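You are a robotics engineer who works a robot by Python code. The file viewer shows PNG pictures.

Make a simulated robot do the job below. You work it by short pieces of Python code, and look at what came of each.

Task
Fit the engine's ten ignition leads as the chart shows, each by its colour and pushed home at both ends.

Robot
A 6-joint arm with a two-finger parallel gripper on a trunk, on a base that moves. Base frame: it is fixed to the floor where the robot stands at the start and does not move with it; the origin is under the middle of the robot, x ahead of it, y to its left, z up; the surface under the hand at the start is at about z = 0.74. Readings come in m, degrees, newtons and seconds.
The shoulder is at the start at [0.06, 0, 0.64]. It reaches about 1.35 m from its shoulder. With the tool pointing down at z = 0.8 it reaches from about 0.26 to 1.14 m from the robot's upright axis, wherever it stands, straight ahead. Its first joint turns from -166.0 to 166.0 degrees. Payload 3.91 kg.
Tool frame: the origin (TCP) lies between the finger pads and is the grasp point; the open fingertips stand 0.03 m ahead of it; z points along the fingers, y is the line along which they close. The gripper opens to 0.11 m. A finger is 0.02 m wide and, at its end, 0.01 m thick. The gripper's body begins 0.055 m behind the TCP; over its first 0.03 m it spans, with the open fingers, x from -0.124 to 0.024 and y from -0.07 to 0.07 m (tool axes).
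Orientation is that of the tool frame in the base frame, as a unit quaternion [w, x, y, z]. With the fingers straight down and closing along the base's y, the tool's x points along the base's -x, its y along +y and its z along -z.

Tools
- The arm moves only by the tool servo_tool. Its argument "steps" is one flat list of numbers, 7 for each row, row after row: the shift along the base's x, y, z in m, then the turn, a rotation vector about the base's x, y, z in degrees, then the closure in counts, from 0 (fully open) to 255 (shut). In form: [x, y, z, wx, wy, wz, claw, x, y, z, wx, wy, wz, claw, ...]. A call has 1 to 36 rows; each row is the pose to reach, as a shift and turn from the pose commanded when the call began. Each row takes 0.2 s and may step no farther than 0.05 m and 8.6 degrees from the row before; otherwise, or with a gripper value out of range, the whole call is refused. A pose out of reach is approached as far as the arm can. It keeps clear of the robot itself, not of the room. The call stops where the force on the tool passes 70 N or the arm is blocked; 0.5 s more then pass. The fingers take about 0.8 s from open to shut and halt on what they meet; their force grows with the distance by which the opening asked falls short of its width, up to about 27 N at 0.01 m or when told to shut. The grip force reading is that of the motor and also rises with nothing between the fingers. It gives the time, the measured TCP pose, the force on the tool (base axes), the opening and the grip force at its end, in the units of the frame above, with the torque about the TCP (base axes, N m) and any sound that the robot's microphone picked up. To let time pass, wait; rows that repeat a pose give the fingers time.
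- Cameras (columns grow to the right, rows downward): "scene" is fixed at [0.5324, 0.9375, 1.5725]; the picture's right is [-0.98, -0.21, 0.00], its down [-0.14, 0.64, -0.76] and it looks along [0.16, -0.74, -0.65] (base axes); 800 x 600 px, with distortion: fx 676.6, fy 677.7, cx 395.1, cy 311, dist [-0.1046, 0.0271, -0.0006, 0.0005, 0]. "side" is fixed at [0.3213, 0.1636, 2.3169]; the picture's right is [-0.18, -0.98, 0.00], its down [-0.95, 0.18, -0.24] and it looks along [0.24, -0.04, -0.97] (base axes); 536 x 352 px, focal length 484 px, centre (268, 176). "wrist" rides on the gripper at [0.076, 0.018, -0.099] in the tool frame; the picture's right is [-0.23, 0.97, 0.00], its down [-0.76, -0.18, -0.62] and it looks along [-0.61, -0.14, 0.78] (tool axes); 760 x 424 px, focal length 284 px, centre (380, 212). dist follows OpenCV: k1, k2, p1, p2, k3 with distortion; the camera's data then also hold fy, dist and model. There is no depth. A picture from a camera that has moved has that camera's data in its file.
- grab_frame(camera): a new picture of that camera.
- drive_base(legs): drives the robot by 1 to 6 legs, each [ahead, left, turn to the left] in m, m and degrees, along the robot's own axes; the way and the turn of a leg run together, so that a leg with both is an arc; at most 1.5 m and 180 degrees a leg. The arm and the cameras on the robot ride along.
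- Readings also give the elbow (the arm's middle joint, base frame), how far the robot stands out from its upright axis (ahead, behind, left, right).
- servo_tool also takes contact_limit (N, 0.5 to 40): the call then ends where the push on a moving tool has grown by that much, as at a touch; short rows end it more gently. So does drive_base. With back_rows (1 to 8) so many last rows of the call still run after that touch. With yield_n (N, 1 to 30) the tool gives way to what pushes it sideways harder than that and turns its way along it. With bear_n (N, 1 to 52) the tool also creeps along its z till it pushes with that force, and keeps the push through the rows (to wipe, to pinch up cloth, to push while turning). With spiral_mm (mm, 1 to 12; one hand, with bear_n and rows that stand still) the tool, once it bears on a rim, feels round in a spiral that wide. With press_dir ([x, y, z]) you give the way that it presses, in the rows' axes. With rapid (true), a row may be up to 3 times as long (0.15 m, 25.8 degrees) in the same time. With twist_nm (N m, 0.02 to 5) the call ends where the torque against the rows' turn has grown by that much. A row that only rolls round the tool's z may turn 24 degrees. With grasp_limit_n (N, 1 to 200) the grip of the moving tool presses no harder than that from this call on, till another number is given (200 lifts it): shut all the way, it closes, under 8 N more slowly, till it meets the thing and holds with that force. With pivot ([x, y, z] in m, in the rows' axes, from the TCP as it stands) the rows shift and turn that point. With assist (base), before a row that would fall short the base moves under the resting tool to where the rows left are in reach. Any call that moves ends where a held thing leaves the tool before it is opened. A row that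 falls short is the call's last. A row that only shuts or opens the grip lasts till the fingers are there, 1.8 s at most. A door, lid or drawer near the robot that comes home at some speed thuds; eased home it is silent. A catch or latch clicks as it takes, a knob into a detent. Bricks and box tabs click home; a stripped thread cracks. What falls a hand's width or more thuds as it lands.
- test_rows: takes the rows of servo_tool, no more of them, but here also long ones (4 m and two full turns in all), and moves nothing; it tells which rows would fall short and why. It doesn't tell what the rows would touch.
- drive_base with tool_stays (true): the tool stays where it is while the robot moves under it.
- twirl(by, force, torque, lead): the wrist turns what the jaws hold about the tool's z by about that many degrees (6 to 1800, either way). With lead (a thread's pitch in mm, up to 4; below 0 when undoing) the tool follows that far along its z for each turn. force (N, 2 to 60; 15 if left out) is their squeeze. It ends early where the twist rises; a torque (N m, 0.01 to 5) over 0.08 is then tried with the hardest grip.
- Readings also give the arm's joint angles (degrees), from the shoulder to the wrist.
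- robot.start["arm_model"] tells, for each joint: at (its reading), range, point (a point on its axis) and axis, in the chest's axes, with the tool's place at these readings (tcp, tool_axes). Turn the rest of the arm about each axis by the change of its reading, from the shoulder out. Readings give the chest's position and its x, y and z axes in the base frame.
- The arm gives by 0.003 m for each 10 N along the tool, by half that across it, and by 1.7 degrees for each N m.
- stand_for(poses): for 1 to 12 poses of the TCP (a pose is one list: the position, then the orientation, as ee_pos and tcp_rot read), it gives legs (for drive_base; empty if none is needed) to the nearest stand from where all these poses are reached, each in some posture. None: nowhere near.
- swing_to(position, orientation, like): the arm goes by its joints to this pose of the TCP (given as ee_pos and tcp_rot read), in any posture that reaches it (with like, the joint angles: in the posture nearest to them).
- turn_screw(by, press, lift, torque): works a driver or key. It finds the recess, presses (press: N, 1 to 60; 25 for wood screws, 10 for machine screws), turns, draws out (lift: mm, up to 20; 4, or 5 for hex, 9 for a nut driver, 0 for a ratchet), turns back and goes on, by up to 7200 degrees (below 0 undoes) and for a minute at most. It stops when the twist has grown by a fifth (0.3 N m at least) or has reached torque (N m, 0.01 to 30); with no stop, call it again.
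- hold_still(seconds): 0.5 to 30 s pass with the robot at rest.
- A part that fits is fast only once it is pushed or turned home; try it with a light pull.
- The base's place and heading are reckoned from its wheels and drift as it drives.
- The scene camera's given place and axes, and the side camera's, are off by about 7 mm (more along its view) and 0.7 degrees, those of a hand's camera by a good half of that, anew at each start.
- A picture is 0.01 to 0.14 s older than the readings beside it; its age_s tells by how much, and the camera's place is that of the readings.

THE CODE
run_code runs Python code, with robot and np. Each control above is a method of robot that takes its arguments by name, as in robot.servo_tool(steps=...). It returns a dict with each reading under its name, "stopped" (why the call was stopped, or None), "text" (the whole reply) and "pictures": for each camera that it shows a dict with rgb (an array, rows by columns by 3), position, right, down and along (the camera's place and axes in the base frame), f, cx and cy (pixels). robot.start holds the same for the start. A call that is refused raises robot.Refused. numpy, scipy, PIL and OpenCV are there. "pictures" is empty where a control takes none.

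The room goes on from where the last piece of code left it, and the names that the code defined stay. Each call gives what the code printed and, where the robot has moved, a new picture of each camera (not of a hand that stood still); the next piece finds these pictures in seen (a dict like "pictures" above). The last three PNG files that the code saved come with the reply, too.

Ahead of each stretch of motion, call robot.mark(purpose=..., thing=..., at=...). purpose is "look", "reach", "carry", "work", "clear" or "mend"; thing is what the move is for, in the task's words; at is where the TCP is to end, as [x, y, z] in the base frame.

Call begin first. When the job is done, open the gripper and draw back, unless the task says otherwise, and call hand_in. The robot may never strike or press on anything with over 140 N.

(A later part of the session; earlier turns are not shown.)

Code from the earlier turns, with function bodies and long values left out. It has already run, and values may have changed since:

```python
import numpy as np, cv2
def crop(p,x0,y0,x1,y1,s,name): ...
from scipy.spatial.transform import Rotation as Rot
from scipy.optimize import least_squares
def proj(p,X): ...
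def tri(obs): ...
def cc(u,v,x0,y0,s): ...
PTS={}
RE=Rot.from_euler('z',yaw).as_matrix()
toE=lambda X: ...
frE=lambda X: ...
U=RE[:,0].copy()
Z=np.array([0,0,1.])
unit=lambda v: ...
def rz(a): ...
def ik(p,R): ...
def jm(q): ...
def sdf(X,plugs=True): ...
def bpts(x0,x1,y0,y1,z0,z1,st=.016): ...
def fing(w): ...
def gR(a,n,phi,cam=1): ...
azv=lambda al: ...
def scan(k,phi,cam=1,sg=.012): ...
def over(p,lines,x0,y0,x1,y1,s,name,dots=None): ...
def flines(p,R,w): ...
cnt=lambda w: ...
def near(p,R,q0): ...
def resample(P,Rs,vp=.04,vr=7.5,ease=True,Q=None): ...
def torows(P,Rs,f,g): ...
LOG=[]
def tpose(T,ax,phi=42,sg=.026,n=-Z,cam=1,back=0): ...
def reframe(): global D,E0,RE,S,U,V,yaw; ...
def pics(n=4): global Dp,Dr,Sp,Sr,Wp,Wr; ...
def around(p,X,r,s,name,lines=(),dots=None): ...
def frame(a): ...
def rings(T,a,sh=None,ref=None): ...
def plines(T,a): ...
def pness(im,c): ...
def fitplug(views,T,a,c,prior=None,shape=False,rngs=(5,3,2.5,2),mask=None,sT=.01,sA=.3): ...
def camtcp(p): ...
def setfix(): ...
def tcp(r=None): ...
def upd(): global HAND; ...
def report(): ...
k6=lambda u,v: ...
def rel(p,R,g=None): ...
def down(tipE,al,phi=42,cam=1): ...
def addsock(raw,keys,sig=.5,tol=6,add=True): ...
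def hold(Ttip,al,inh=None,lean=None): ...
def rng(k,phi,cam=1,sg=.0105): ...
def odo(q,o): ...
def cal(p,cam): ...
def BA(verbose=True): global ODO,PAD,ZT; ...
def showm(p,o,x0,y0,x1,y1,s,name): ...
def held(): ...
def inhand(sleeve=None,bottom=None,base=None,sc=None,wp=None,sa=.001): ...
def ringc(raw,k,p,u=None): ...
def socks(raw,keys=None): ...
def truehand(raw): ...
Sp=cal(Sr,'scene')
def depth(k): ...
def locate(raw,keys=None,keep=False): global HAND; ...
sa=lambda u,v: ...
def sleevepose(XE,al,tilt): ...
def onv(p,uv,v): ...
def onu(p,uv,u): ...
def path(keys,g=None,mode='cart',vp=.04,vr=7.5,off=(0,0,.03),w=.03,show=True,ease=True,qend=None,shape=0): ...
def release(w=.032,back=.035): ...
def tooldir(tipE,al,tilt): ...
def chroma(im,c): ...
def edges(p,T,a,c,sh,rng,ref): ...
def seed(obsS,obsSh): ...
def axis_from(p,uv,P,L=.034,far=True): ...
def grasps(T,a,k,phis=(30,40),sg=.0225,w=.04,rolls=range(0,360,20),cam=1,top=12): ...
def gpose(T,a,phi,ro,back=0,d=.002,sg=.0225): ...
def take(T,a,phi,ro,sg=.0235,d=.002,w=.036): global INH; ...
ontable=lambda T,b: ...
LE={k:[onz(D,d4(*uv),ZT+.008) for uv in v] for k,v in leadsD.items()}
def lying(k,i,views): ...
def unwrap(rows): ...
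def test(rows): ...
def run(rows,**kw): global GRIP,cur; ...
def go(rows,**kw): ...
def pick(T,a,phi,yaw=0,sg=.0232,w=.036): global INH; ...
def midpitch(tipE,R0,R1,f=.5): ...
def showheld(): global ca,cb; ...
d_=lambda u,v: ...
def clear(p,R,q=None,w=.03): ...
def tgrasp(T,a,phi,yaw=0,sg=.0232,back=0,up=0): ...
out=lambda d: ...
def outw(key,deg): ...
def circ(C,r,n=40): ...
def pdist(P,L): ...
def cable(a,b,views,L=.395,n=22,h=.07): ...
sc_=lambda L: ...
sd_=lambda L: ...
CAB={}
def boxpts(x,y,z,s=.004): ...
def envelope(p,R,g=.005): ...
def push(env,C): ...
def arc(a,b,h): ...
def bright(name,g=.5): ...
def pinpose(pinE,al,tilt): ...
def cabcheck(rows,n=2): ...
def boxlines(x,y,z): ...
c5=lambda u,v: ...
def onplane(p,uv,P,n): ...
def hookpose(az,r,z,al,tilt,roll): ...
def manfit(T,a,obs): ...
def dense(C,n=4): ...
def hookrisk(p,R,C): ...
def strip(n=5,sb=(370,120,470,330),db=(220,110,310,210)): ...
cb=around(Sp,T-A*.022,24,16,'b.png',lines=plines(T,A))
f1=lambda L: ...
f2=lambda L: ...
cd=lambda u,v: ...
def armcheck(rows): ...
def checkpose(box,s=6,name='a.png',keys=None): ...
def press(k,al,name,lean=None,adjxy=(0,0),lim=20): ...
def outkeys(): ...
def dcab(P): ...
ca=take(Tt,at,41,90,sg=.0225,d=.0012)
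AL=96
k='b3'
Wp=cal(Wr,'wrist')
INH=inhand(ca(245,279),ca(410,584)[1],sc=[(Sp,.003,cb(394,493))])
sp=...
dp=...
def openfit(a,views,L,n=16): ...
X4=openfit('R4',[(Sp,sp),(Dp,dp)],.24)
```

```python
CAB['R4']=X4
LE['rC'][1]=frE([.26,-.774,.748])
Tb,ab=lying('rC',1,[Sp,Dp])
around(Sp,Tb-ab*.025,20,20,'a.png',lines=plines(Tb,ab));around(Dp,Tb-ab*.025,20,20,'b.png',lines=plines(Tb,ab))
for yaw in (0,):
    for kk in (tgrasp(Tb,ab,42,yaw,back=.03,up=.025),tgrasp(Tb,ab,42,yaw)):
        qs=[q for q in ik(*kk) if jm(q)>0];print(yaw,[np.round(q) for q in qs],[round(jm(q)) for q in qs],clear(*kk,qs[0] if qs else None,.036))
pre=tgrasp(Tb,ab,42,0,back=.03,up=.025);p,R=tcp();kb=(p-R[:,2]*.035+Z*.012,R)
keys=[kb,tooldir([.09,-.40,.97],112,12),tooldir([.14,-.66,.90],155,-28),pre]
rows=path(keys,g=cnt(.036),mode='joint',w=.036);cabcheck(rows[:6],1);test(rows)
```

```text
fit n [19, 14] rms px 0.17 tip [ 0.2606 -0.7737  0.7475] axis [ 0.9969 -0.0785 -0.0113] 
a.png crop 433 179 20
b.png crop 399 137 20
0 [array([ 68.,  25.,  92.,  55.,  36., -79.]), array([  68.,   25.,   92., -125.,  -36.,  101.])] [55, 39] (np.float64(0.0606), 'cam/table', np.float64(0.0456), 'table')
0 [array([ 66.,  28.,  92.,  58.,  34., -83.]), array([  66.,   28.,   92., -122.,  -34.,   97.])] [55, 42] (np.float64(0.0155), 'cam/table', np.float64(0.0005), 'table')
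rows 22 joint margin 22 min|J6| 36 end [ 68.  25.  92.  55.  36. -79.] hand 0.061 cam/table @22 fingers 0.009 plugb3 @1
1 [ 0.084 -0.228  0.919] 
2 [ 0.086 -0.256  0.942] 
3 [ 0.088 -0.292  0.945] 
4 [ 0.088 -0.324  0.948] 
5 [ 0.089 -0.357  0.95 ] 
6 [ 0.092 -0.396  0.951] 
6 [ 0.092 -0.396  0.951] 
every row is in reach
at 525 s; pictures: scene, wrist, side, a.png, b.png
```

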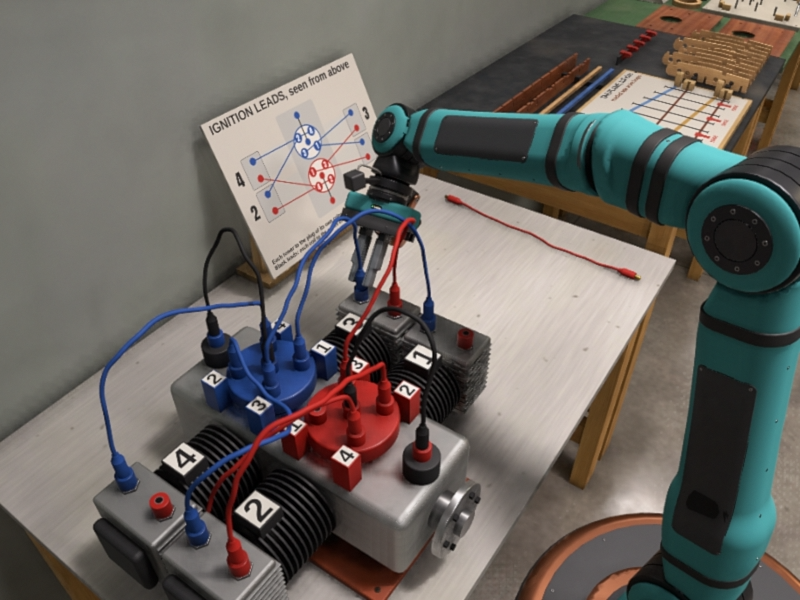

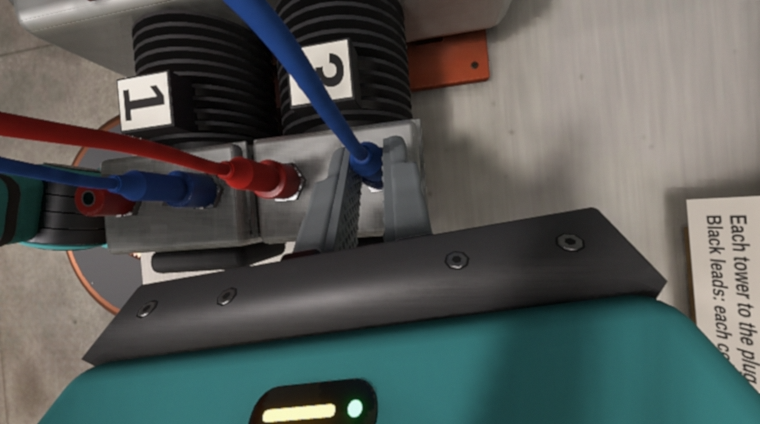

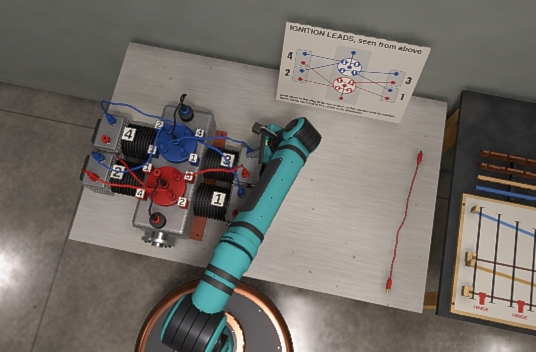

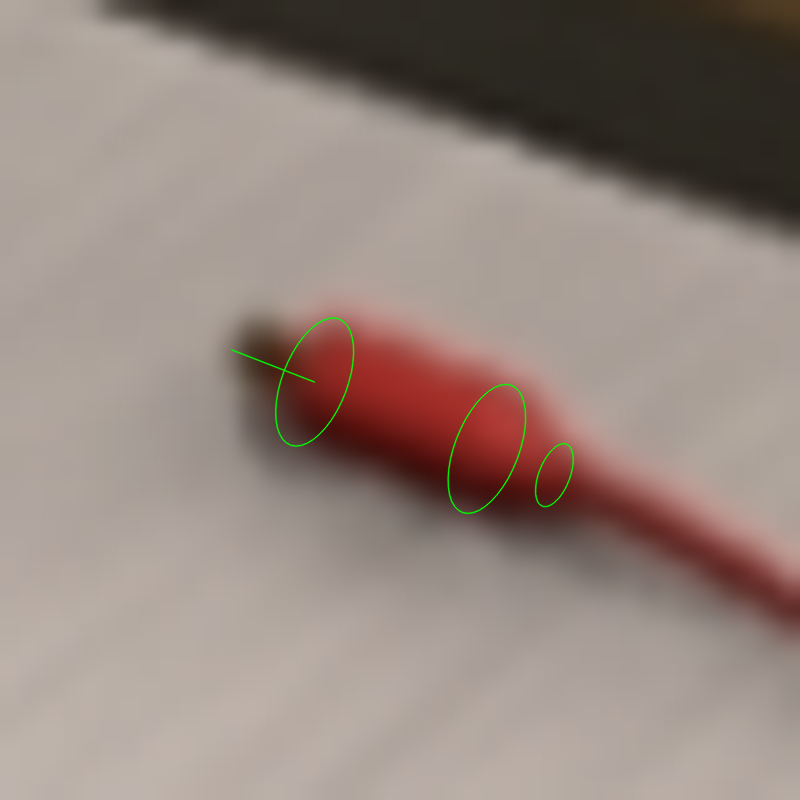

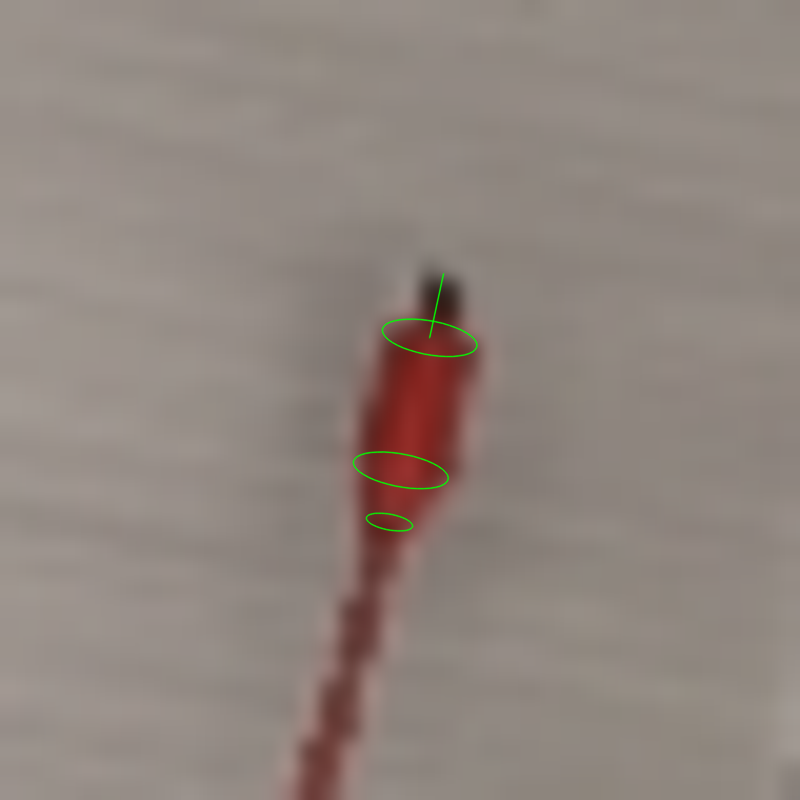

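```python
kb=release(w=.03)
keys=[kb,tooldir([.09,-.40,.97],112,12),tooldir([.14,-.66,.90],155,-28),pre]
rows=path(keys,g=lambda f:cnt(.03+.006*min(1,2*f)),mode='joint',w=.036)
robot.mark(purpose='reach',thing='the last red lead',at=[float(x) for x in tgrasp(Tb,ab,42,0)[0]])
go(rows);pics(3)
T2,a2=fitplug([Wp],Tb,ab,'r',prior=ontable)
around(Wp,T2-a2*.025,45,10,'a.png',lines=plines(T2,a2));crop(Sp,150,130,550,490,3,'b.png');crop(Dp,110,90,330,260,5,'c.png')
```

```text
t 525.2 tip(E) [ 0.0827 -0.2194  0.9229] F [-0.5, 0.4, -0.3] T [-0.02, -0.01, -0.01] w 0.0301 gf 0.1 q [ 38.2   5.6 101.3  35.3  89.3  62.8] stopped None []
   miss mm [-0.1 -0.1  2.8] deg [-0.1  0.1  0.1]
rows 22 joint margin 22 min|J6| 36 end [ 68.  25.  92.  55.  36. -79.] hand 0.061 cam/table @22 fingers 0.009 plugb3 @1
every row is in reach
t 530.2 tip(E) [ 0.2162 -0.7725  0.7916] F [-0.5, 0.1, 0.3] T [-0.05, -0.05, -0.02] w 0.0355 gf 0.1 q [ 67.6  24.4  92.6  55.   36.  -79.3] stopped None []
   miss mm [ 0.1 -2.5 -1.5] deg [-0.2  0.3  0. ]
fit n [57] rms px 0.40 tip [ 0.2584 -0.7786  0.7463] axis [ 0.9953 -0.0965 -0.0039] 
a.png crop 316 48 10
at 530 s; pictures: scene, wrist, side, a.png, b.png, c.png
```

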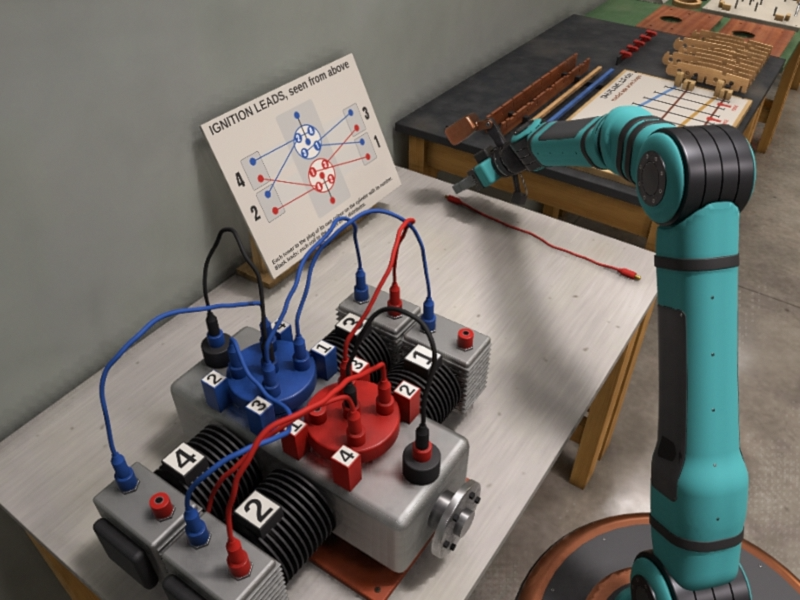

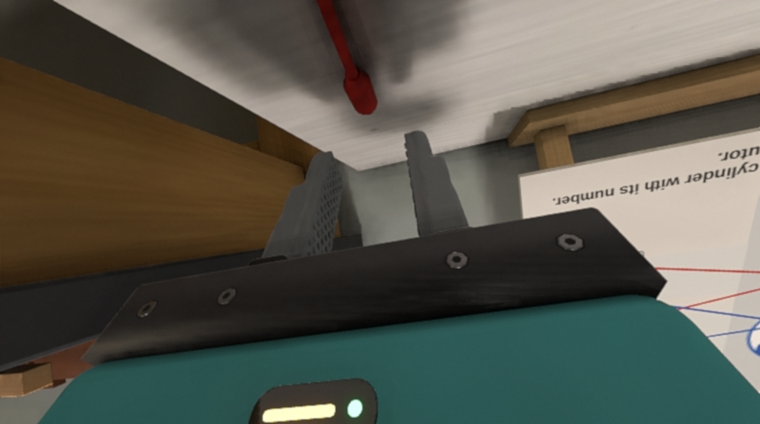

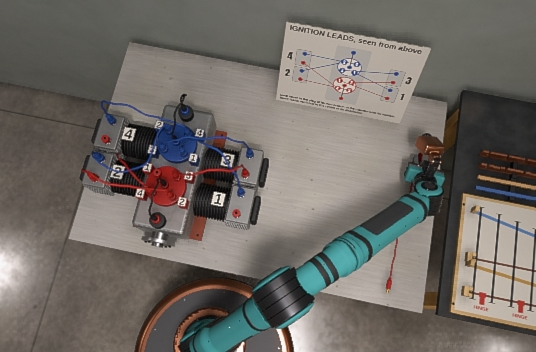

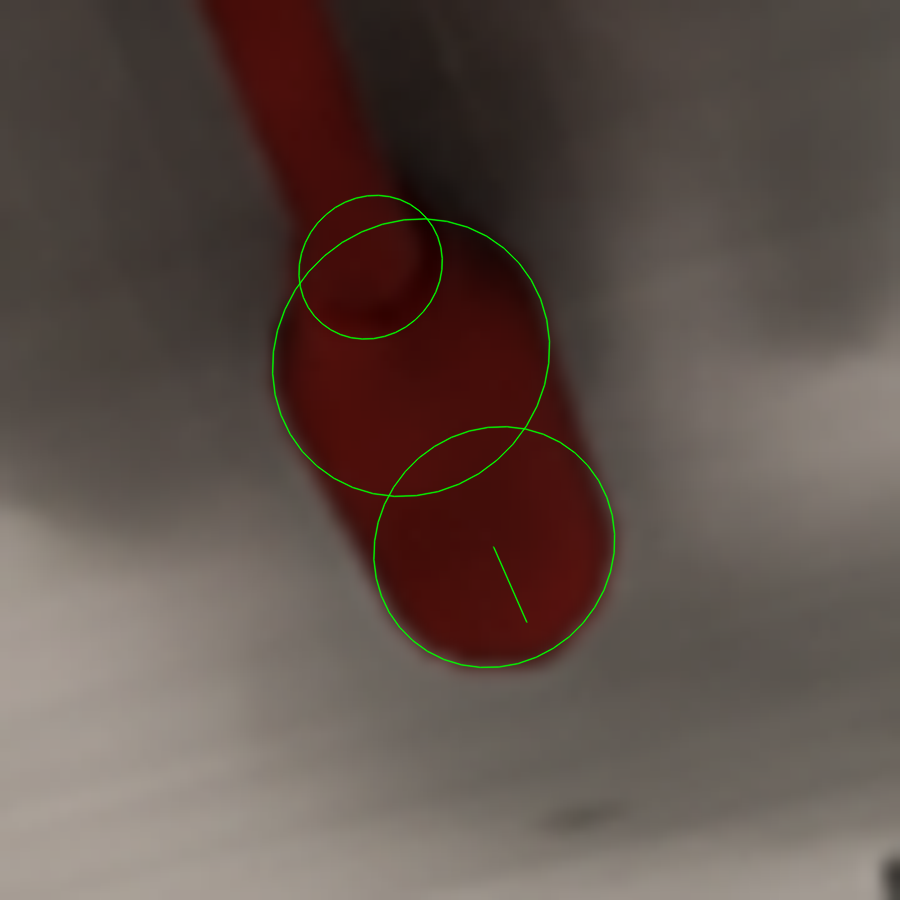

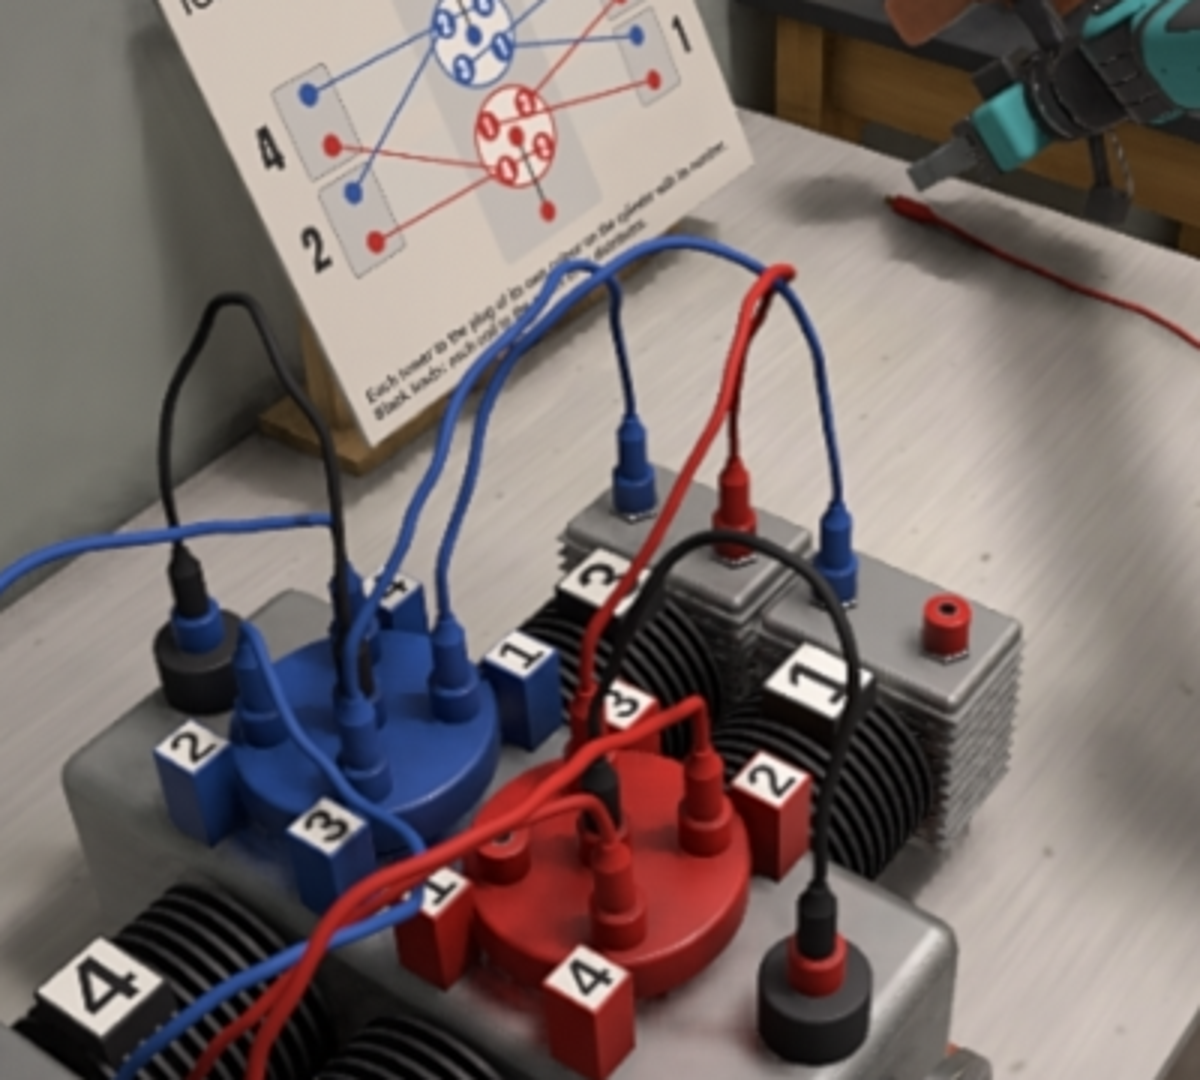

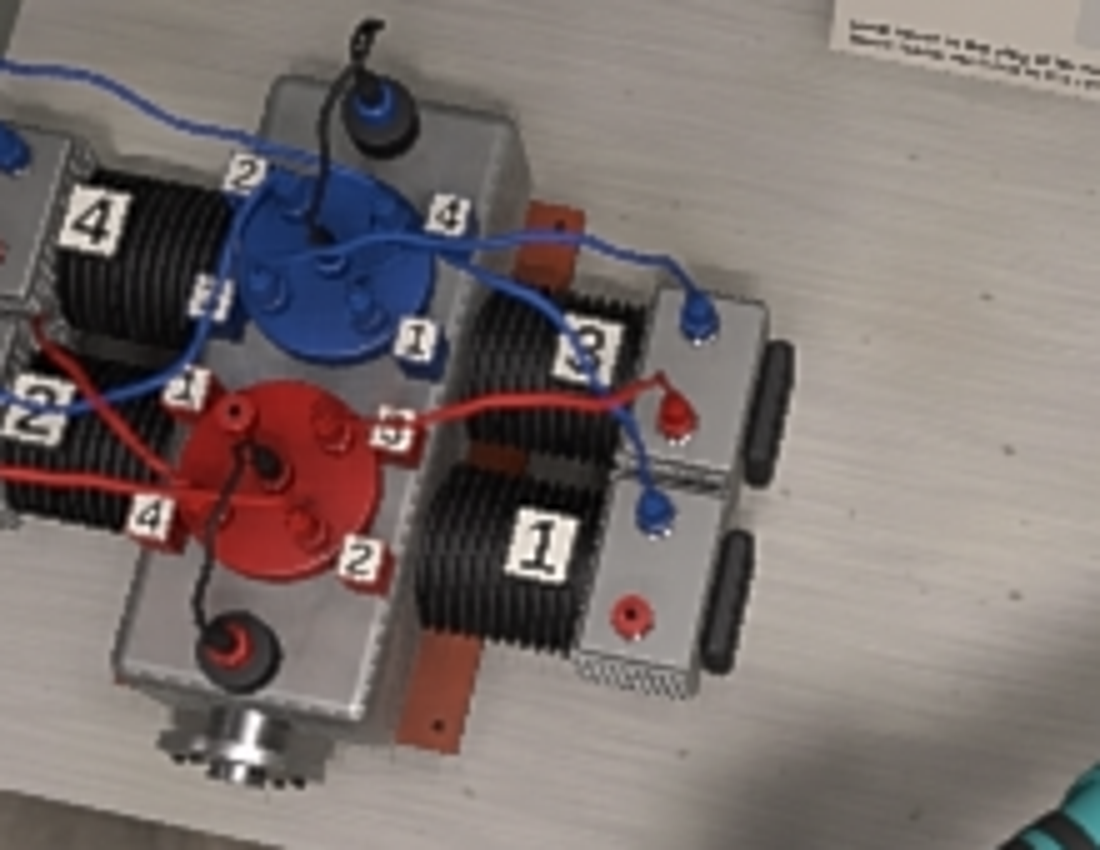

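```python
f=lambda L:np.array([cc(u,v,150,130,3) for u,v in L]);g=lambda L:np.array([cc(u,v,110,90,5) for u,v in L])
CAB['B3']=cable('B3','b3',[(Sp,f([(352,695),(350,655),(368,605),(400,555),(418,505),(438,455),(455,405),(485,360),(520,325),(545,288),(570,265),(598,270),(615,300),(620,350),(630,415)])),(Dp,g([(260,275),(275,260),(320,250),(370,238),(420,240),(470,244),(530,238),(585,240),(630,255),(670,262),(695,300)]))])
CAB['R3']=cable('R3','r3',[(Sp,f([(586,690),(590,645),(622,592),(655,535),(690,470),(722,405),(738,350),(748,305),(770,278),(790,270),(770,295),(745,335),(733,385),(733,455)])),(Dp,g([(325,420),(360,422),(405,424),(445,410),(490,400),(545,402),(600,404),(635,390),(660,378),(672,398),(676,405)]))])
print(np.round(toE(CAB['B3']),3));print(np.round(toE(CAB['R3']),3));print(np.round(toE(CAB['RC']),3));print(np.round(toE(CAB['R2']),3))
T3=T2+U*(Tb-T2)@np.outer(U,U)*.0 if False else T2+U*((Tb-T2)@U)*.4;a3=unit(a2*.6+ab*.4)
ca=pick(T3,a3,42,0);bright('a.png',.6)
```

```text
B3 cost 16 len 0.395
R3 cost 19 len 0.402
[[ 0.038  0.03   0.978]
 [ 0.043  0.021  0.994]
 [ 0.043  0.01   1.009]
 [ 0.04  -0.003  1.022]
 [ 0.039 -0.016  1.036]
 [ 0.039 -0.029  1.05 ]
 [ 0.04  -0.043  1.063]
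 [ 0.043 -0.057  1.075]
 [ 0.043 -0.074  1.084]
 [ 0.043 -0.092  1.088]
 [ 0.046 -0.111  1.09 ]
 [ 0.051 -0.129  1.09 ]
 [ 0.057 -0.146  1.086]
 [ 0.063 -0.162  1.078]
 [ 0.066 -0.177  1.067]
 [ 0.069 -0.189  1.053]
 [ 0.073 -0.199  1.038]
 [ 0.078 -0.207  1.022]
 [ 0.081 -0.212  1.004]
 [ 0.082 -0.214  0.985]
 [ 0.083 -0.218  0.967]
 [ 0.084 -0.221  0.948]]
[[-0.038 -0.03   0.978]
 [-0.039 -0.034  0.997]
 [-0.045 -0.039  1.015]
 [-0.051 -0.046  1.032]
 [-0.054 -0.057  1.047]
 [-0.056 -0.07   1.061]
 [-0.057 -0.085  1.073]
 [-0.057 -0.1    1.085]
 [-0.053 -0.115  1.095]
 [-0.046 -0.132  1.102]
 [-0.039 -0.149  1.105]
 [-0.035 -0.167  1.103]
 [-0.031 -0.185  1.096]
 [-0.025 -0.2    1.087]
 [-0.014 -0.21   1.075]
 [-0.005 -0.216  1.06 ]
 [ 0.004 -0.219  1.043]
 [ 0.012 -0.218  1.025]
 [ 0.016 -0.217  1.006]
 [ 0.018 -0.218  0.987]
 [ 0.019 -0.219  0.968]
 [ 0.02  -0.221  0.948]]
[[-0.068 -0.     0.978]
 [-0.068 -0.001  0.998]
 [-0.07  -0.002  1.018]
 [-0.073 -0.004  1.036]
 [-0.077 -0.005  1.054]
 [-0.082 -0.005  1.069]
 [-0.087 -0.006  1.083]
 [-0.094 -0.007  1.093]
 [-0.101 -0.008  1.102]
 [-0.108 -0.008  1.107]
 [-0.116 -0.008  1.11 ]
 [-0.124 -0.008  1.109]
 [-0.131 -0.008  1.106]
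 [-0.139 -0.008  1.1  ]
 [-0.146 -0.007  1.09 ]
 [-0.152 -0.006  1.079]
 [-0.158 -0.006  1.065]
 [-0.163 -0.005  1.049]
 [-0.166 -0.004  1.031]
 [-0.169 -0.002  1.012]
 [-0.171 -0.001  0.992]
 [-0.172 -0.     0.972]]
[[-0.097 -0.03   0.978]
 [-0.098 -0.028  0.996]
 [-0.101 -0.021  1.012]
 [-0.104 -0.007  1.024]
 [-0.107  0.009  1.034]
 [-0.109  0.025  1.043]
 [-0.112  0.041  1.053]
 [-0.115  0.058  1.061]
 [-0.119  0.075  1.07 ]
 [-0.123  0.092  1.076]
 [-0.124  0.11   1.081]
 [-0.12   0.128  1.085]
 [-0.114  0.146  1.087]
 [-0.107  0.163  1.085]
 [-0.103  0.179  1.074]
 [-0.099  0.191  1.06 ]
 [-0.095  0.202  1.044]
 [-0.092  0.208  1.026]
 [-0.089  0.214  1.007]
 [-0.086  0.218  0.988]
 [-0.085  0.22   0.968]
 [-0.084  0.222  0.948]]
rows 4 joint margin 55 min|J6| 34 end [ 67.  28.  92.  58.  34. -82.] hand 0.015 cam/table @4 fingers 0.001 table @4
t 531.9 tip(E) [ 0.2361 -0.7745  0.7483] F [-0.8, 0.0, -0.6] T [0.0, 0.03, -0.01] w 0.014 gf 27.3 q [ 66.8  27.5  92.6  59.   33.5 -82.9] stopped None []
   miss mm [0.7 1.8 0.2] deg [-0.  -0.   0.3]
a.png crop 341 128 14
at 532 s; pictures: scene, wrist, side, a.png
```

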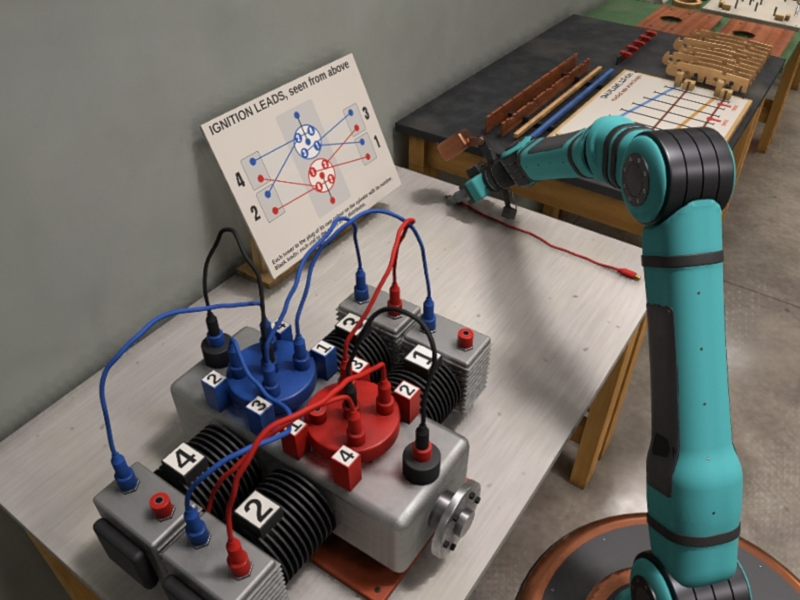

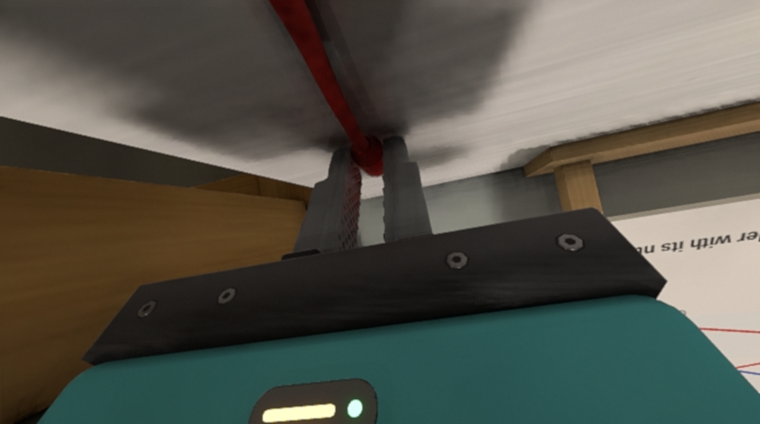

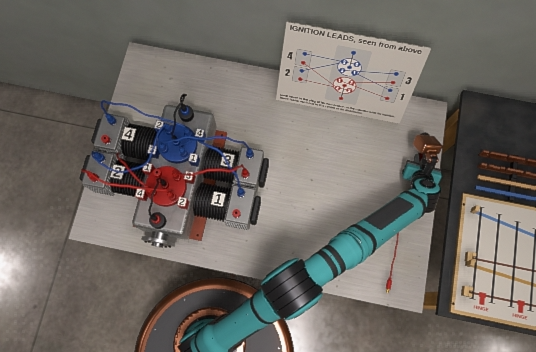

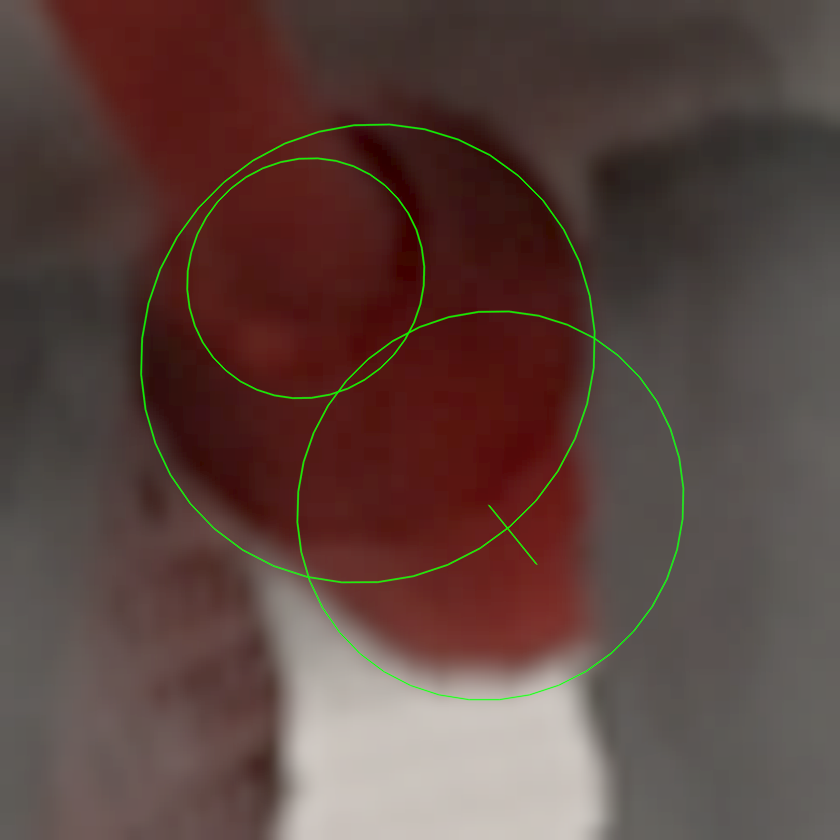

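```python
INH0=INH;INH=inhand(ca(303,250),ca(490,674)[1]);k='R1'
for al in (238,242,247,252,257,262):
    for h in (.014,-.013):
        p,R=hold(PTS[k]+Z*h,al);e=envelope(p,R);q=[q for q in ik(p,R) if q[4]>0][0]
        print(al,h,{n:round(push(e,C)*1000) for n,C in CAB.items() if push(e,C)>0},{n:round(float(hookrisk(p,R,C)),3) for n,C in CAB.items() if hookrisk(p,R,C)<.04},clear(p,R,q,.028),round(jm(q)))
keys=[tooldir([.222,-.773,.82],176,-44),tooldir([.14,-.745,.98],184,-24),tooldir([.03,-.64,1.12],205,-4),tooldir([-.07,-.42,1.15],245,6),tooldir([-.086,-.195,1.14],275,15)]
rows=path(keys,mode='joint',vp=.04,vr=8,shape=6,w=.016);cabcheck(rows[-8:],2);armcheck(rows);test(rows)
```

```text
inhand d [1. 0.] tilt 0.2 scene off [0. 0. 0.] res [-0.1  0.   0. ] [-0.0146 -0.      0.0481] [-0.6661 -0.      0.7458]
238 0.014 {'B4': 10} {'B4': 0.0} (np.float64(0.0395), 'copper/plugb2', np.float64(0.0276), 'plugRC') -1
238 -0.013 {'B4': 10} {'B4': 0.0, 'R4': 0.018} (np.float64(0.0342), 'copper/plugb2', np.float64(0.0061), 'R1') 2
242 0.014 {} {'B2': 0.032, 'B4': 0.008} (np.float64(0.0328), 'copper/plugb2', np.float64(0.0266), 'plugRC') 0
242 -0.013 {} {'B2': 0.03, 'B4': 0.008, 'R4': 0.015} (np.float64(0.0237), 'copper/plugb2', np.float64(0.0061), 'R1') 3
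247 0.014 {} {'B2': 0.017, 'B4': 0.024} (np.float64(0.0283), 'copper/plugb2', np.float64(0.0254), 'plugRC') 2
247 -0.013 {} {'B2': 0.014, 'B4': 0.024, 'R4': 0.012} (np.float64(0.0128), 'copper/plugb2', np.float64(0.0061), 'R1') 4
252 0.014 {} {'B2': 0.002, 'B4': 0.038} (np.float64(0.0286), 'copper/plugb2', np.float64(0.0241), 'plugRC') 4
252 -0.013 {'B2': 3} {'B2': 0.001, 'B4': 0.038, 'R4': 0.009} (np.float64(0.0114), 'copper/plugb2', np.float64(0.0061), 'R1') 6
257 0.014 {'B2': 13} {'B2': 0.0, 'R4': 0.039} (np.float64(0.0303), 'copper/plugb2', np.float64(0.0221), 'plugRC') 5
257 -0.013 {'B2': 14} {'B2': 0.0, 'R4': 0.007} (np.float64(0.0125), 'copper/plugb2', np.float64(0.0061), 'R1') 8
262 0.014 {'B2': 19} {'R2': 0.029, 'B2': 0.0, 'R4': 0.037} (np.float64(0.0312), 'copper/plugb2', np.float64(0.0202), 'plugRC') 8
262 -0.013 {'B2': 28} {'R2': 0.027, 'B2': 0.0, 'R4': 0.006} (np.float64(0.0133), 'copper/plugb2', np.float64(0.0061), 'R1') 10
rows 29 joint margin 14 min|J6| 34 end [ 15. -14.  94. -15. 100. -90.] hand 0.023 cam/table @1 fingers 0.007 table @1
1 [-0.075 -0.356  1.129] 
3 [-0.086 -0.28   1.126] 
5 [-0.088 -0.224  1.122] 
7 [-0.087 -0.192  1.119] 
8 [-0.087 -0.186  1.119] 
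forearm to cable (np.float64(0.214), 'R3', 29)
every row is in reach
at 532 s; pictures: scene, wrist, side
```

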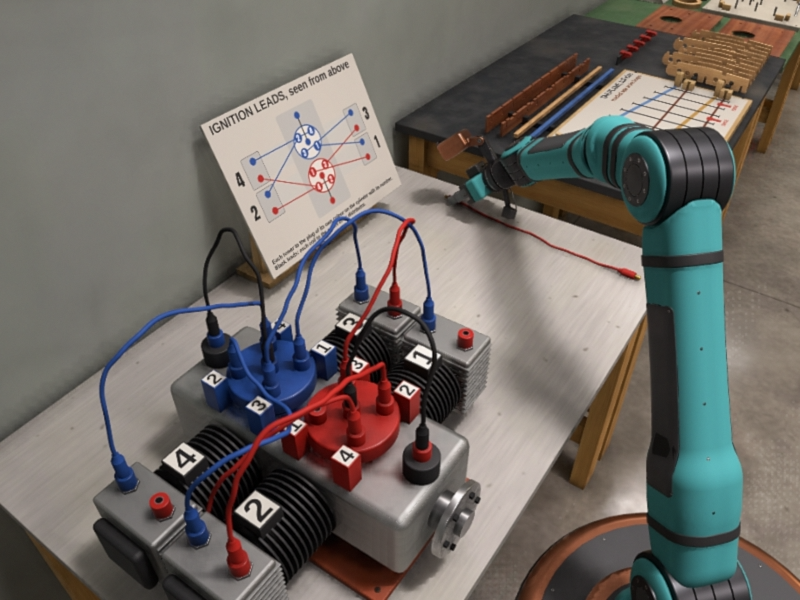

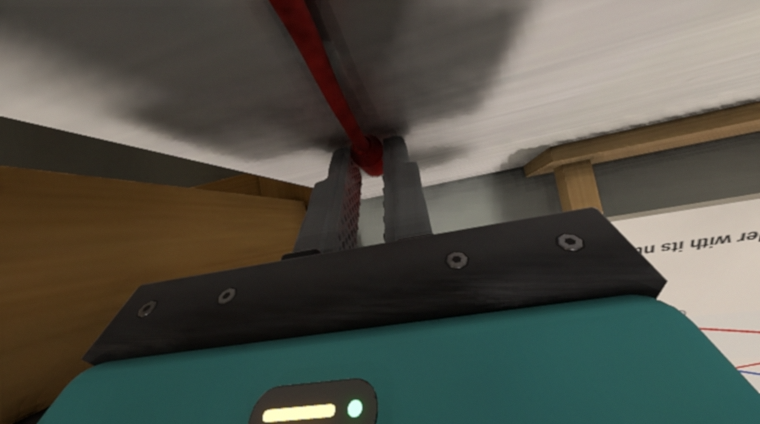

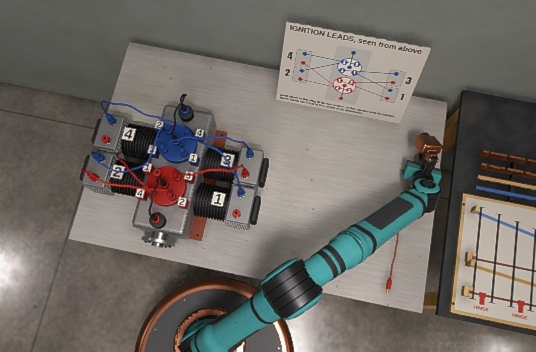

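```python
AL=248
robot.mark(purpose='carry',thing='the last red lead to tower 1 of the red distributor',at=[float(x) for x in hold(PTS[k],AL)[0]])
run(rows);pics(2);pics(3)
crop(Sp,270,70,670,430,3,'a.png');crop(Dp,150,110,350,280,5,'b.png');crop(Wp,240,0,540,200,4,'c.png')
```

```text
t 538.8 tip(E) [-0.0865 -0.1955  1.1394] F [-0.4, 1.1, -0.1] T [0.06, -0.03, 0.02] w 0.014 gf 27.6 q [ 15.4 -14.   93.9 -14.9 100.3 -90.4] stopped None []
   miss mm [-0.7 -0.3 -0.5] deg [ 0.2 -0.  -0.2]
at 542 s; pictures: scene, wrist, side, a.png, b.png, c.png
```

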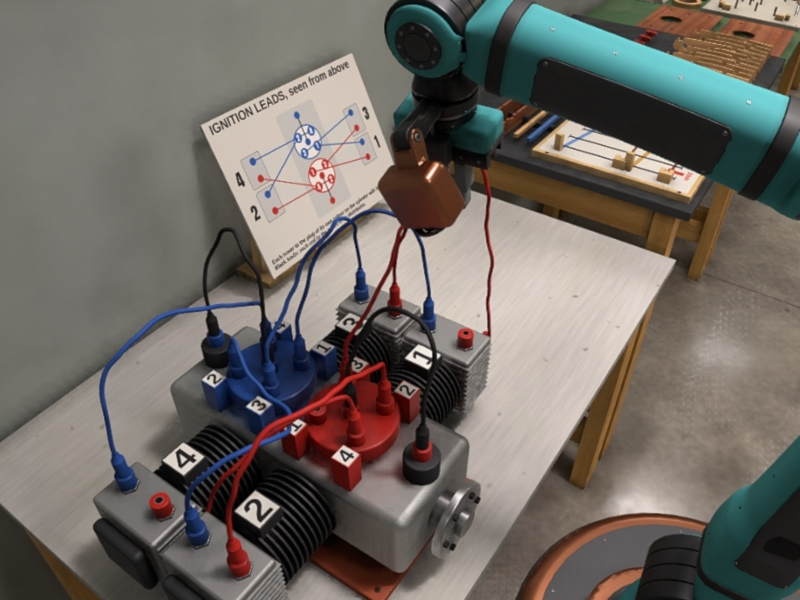

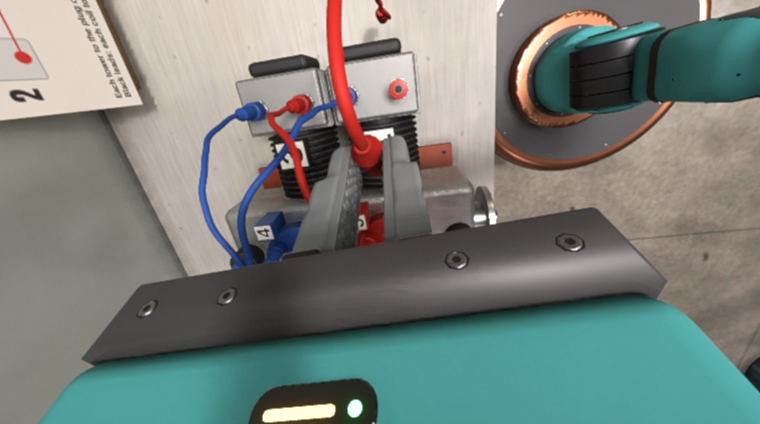

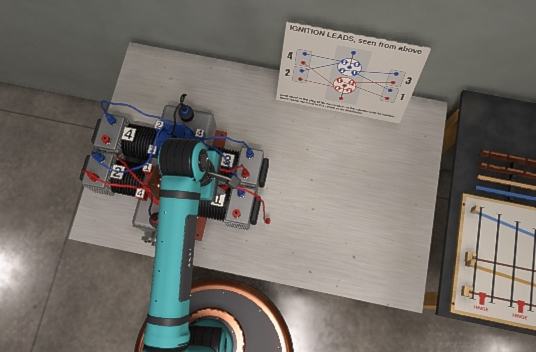

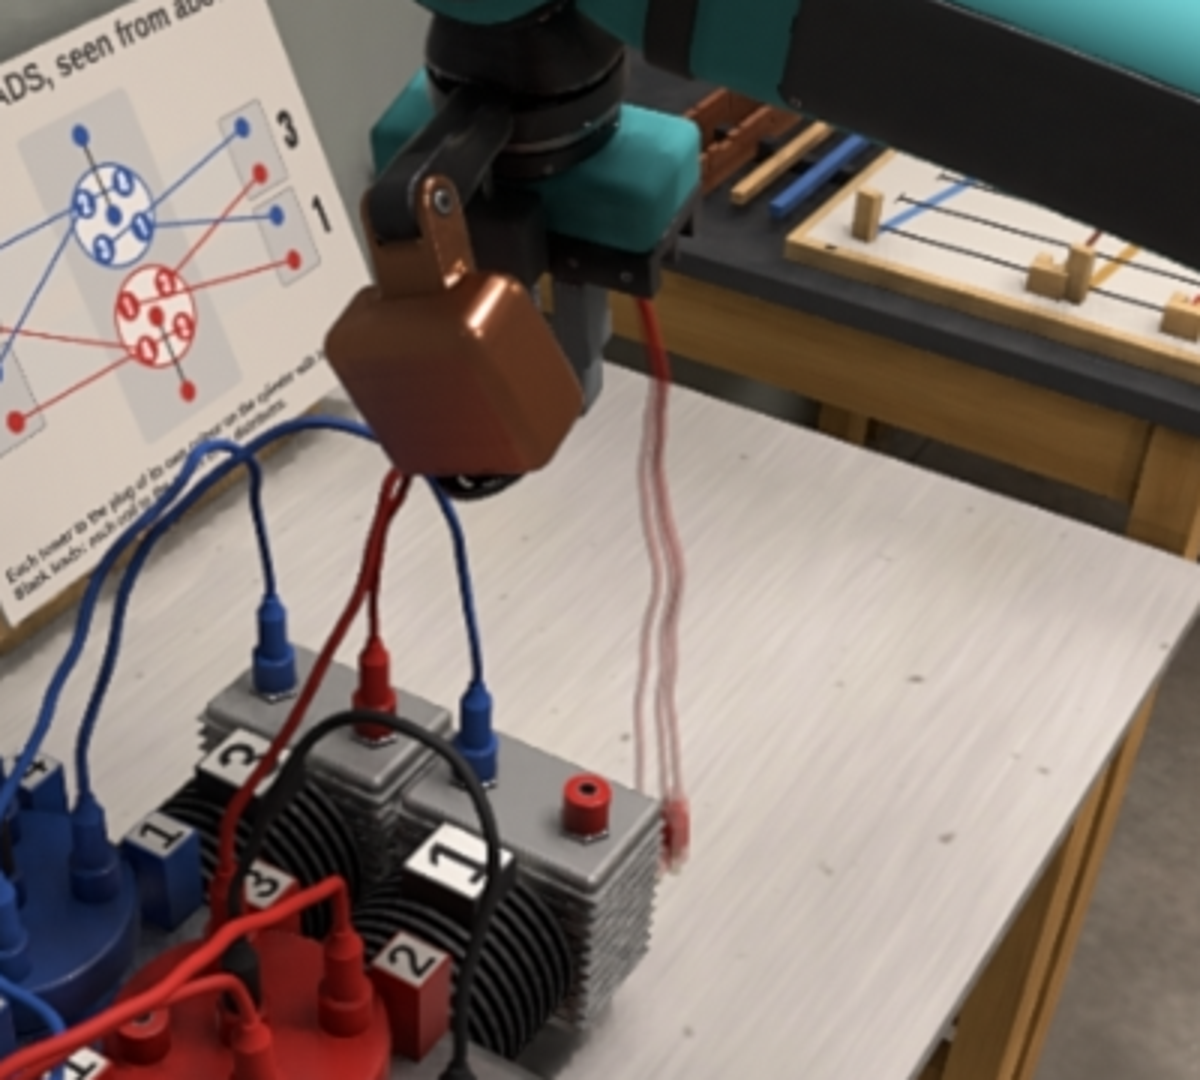

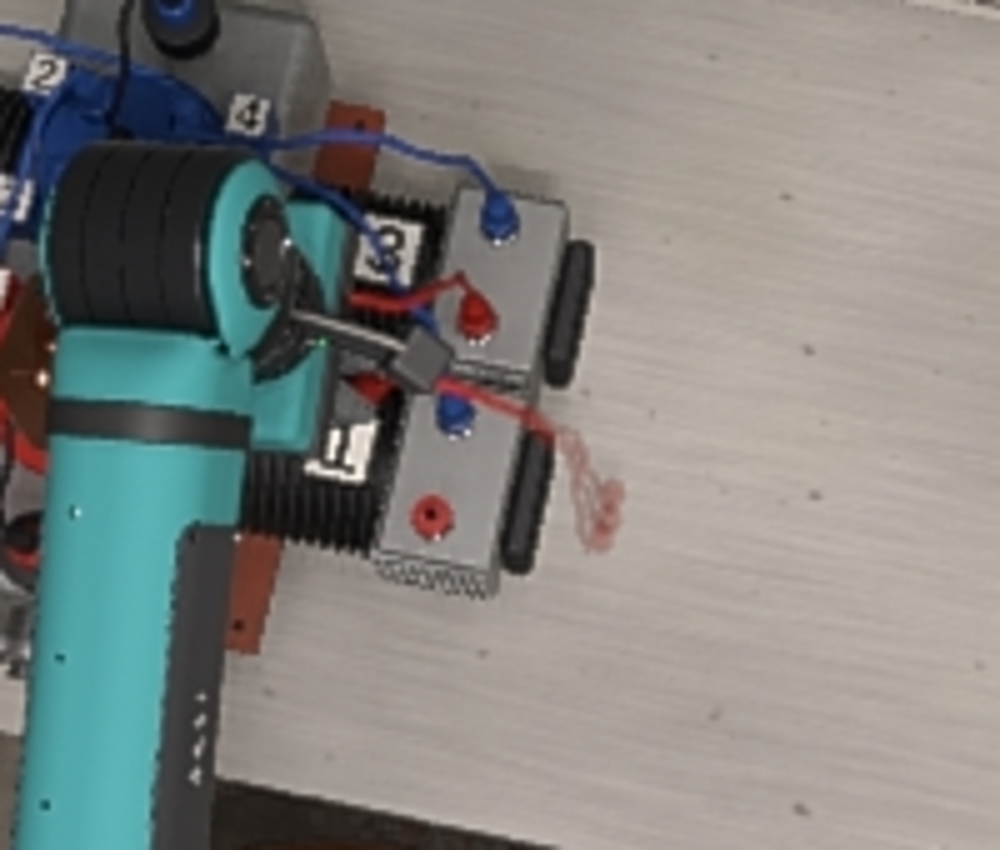

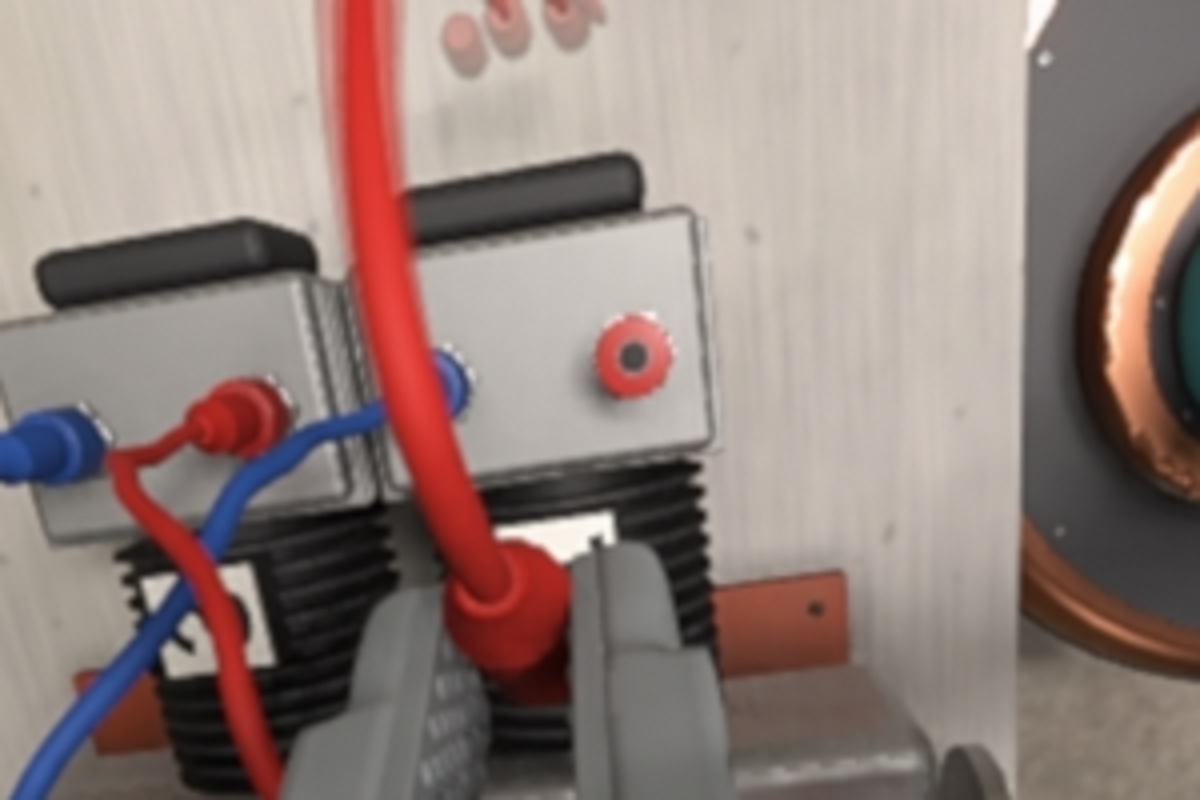

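```python
keys=[pinpose([-.087,-.12,1.10],275,15),pinpose([-.079,-.065,1.083],270,17),pinpose([-.05,-.013,1.058],261,22),pinpose([-.039,.026,1.008],252,31),hold(PTS[k]+Z*.014,AL)]
rows=path(keys,vp=.022,vr=5,shape=2,w=.016);test(rows);cabcheck(rows,1);armcheck(rows)
p0,R0=tcp()
for i,r in enumerate(rows):
    pp=p0+r[:3];RR=Rot.from_rotvec(np.radians(r[3:6])).as_matrix()@R0
    print(i+1,dcab(pp+RR@INH[0]),{n:round(float(hookrisk(pp,RR,C)),3) for n,C in CAB.items() if hookrisk(pp,RR,C)<.03})
pics(4);crop(Wp,240,0,540,200,4,'a.png')
```

```text
rows 16 joint margin 2 min|J6| 100 end [-12.   6.  96. -24. 113. -36.] hand 0.028 copper/plugb2 @16 fingers 0.025 plugRC @16
every row is in reach
1 [-0.088 -0.176  1.115] 
2 [-0.088 -0.155  1.11 ] 
3 [-0.088 -0.134  1.104] 
4 [-0.086 -0.114  1.098] 
5 [-0.084 -0.094  1.092] 
6 [-0.081 -0.074  1.086] 
7 [-0.075 -0.056  1.079] 
8 [-0.065 -0.039  1.072] 
9 [-0.055 -0.023  1.064] 
10 [-0.048 -0.008  1.054] 
11 [-0.044  0.006  1.04 ] 
12 [-0.041  0.018  1.025] 
13 [-0.039  0.025  1.007] 
14 [-0.038  0.029  0.988] 
15 [-0.038  0.03   0.968] 
16 [-0.038  0.03   0.958] 
16 [-0.038  0.03   0.958] 
forearm to cable (np.float64(0.04), 'R2', 16)
1 {} {}
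2 {} {}
3 {} {}
4 {} {}
5 {'R3': 0.029} {}
6 {'R3': 0.029} {}
7 {'R3': 0.03} {}
8 {} {}
9 {'RC': 0.03} {}
10 {'RC': 0.028} {}
11 {} {}
12 {} {}
13 {} {}
14 {} {}
15 {} {'B2': 0.017, 'B4': 0.029}
16 {} {'B2': 0.014, 'B4': 0.027}
at 547 s; pictures: scene, wrist, side, a.png
```

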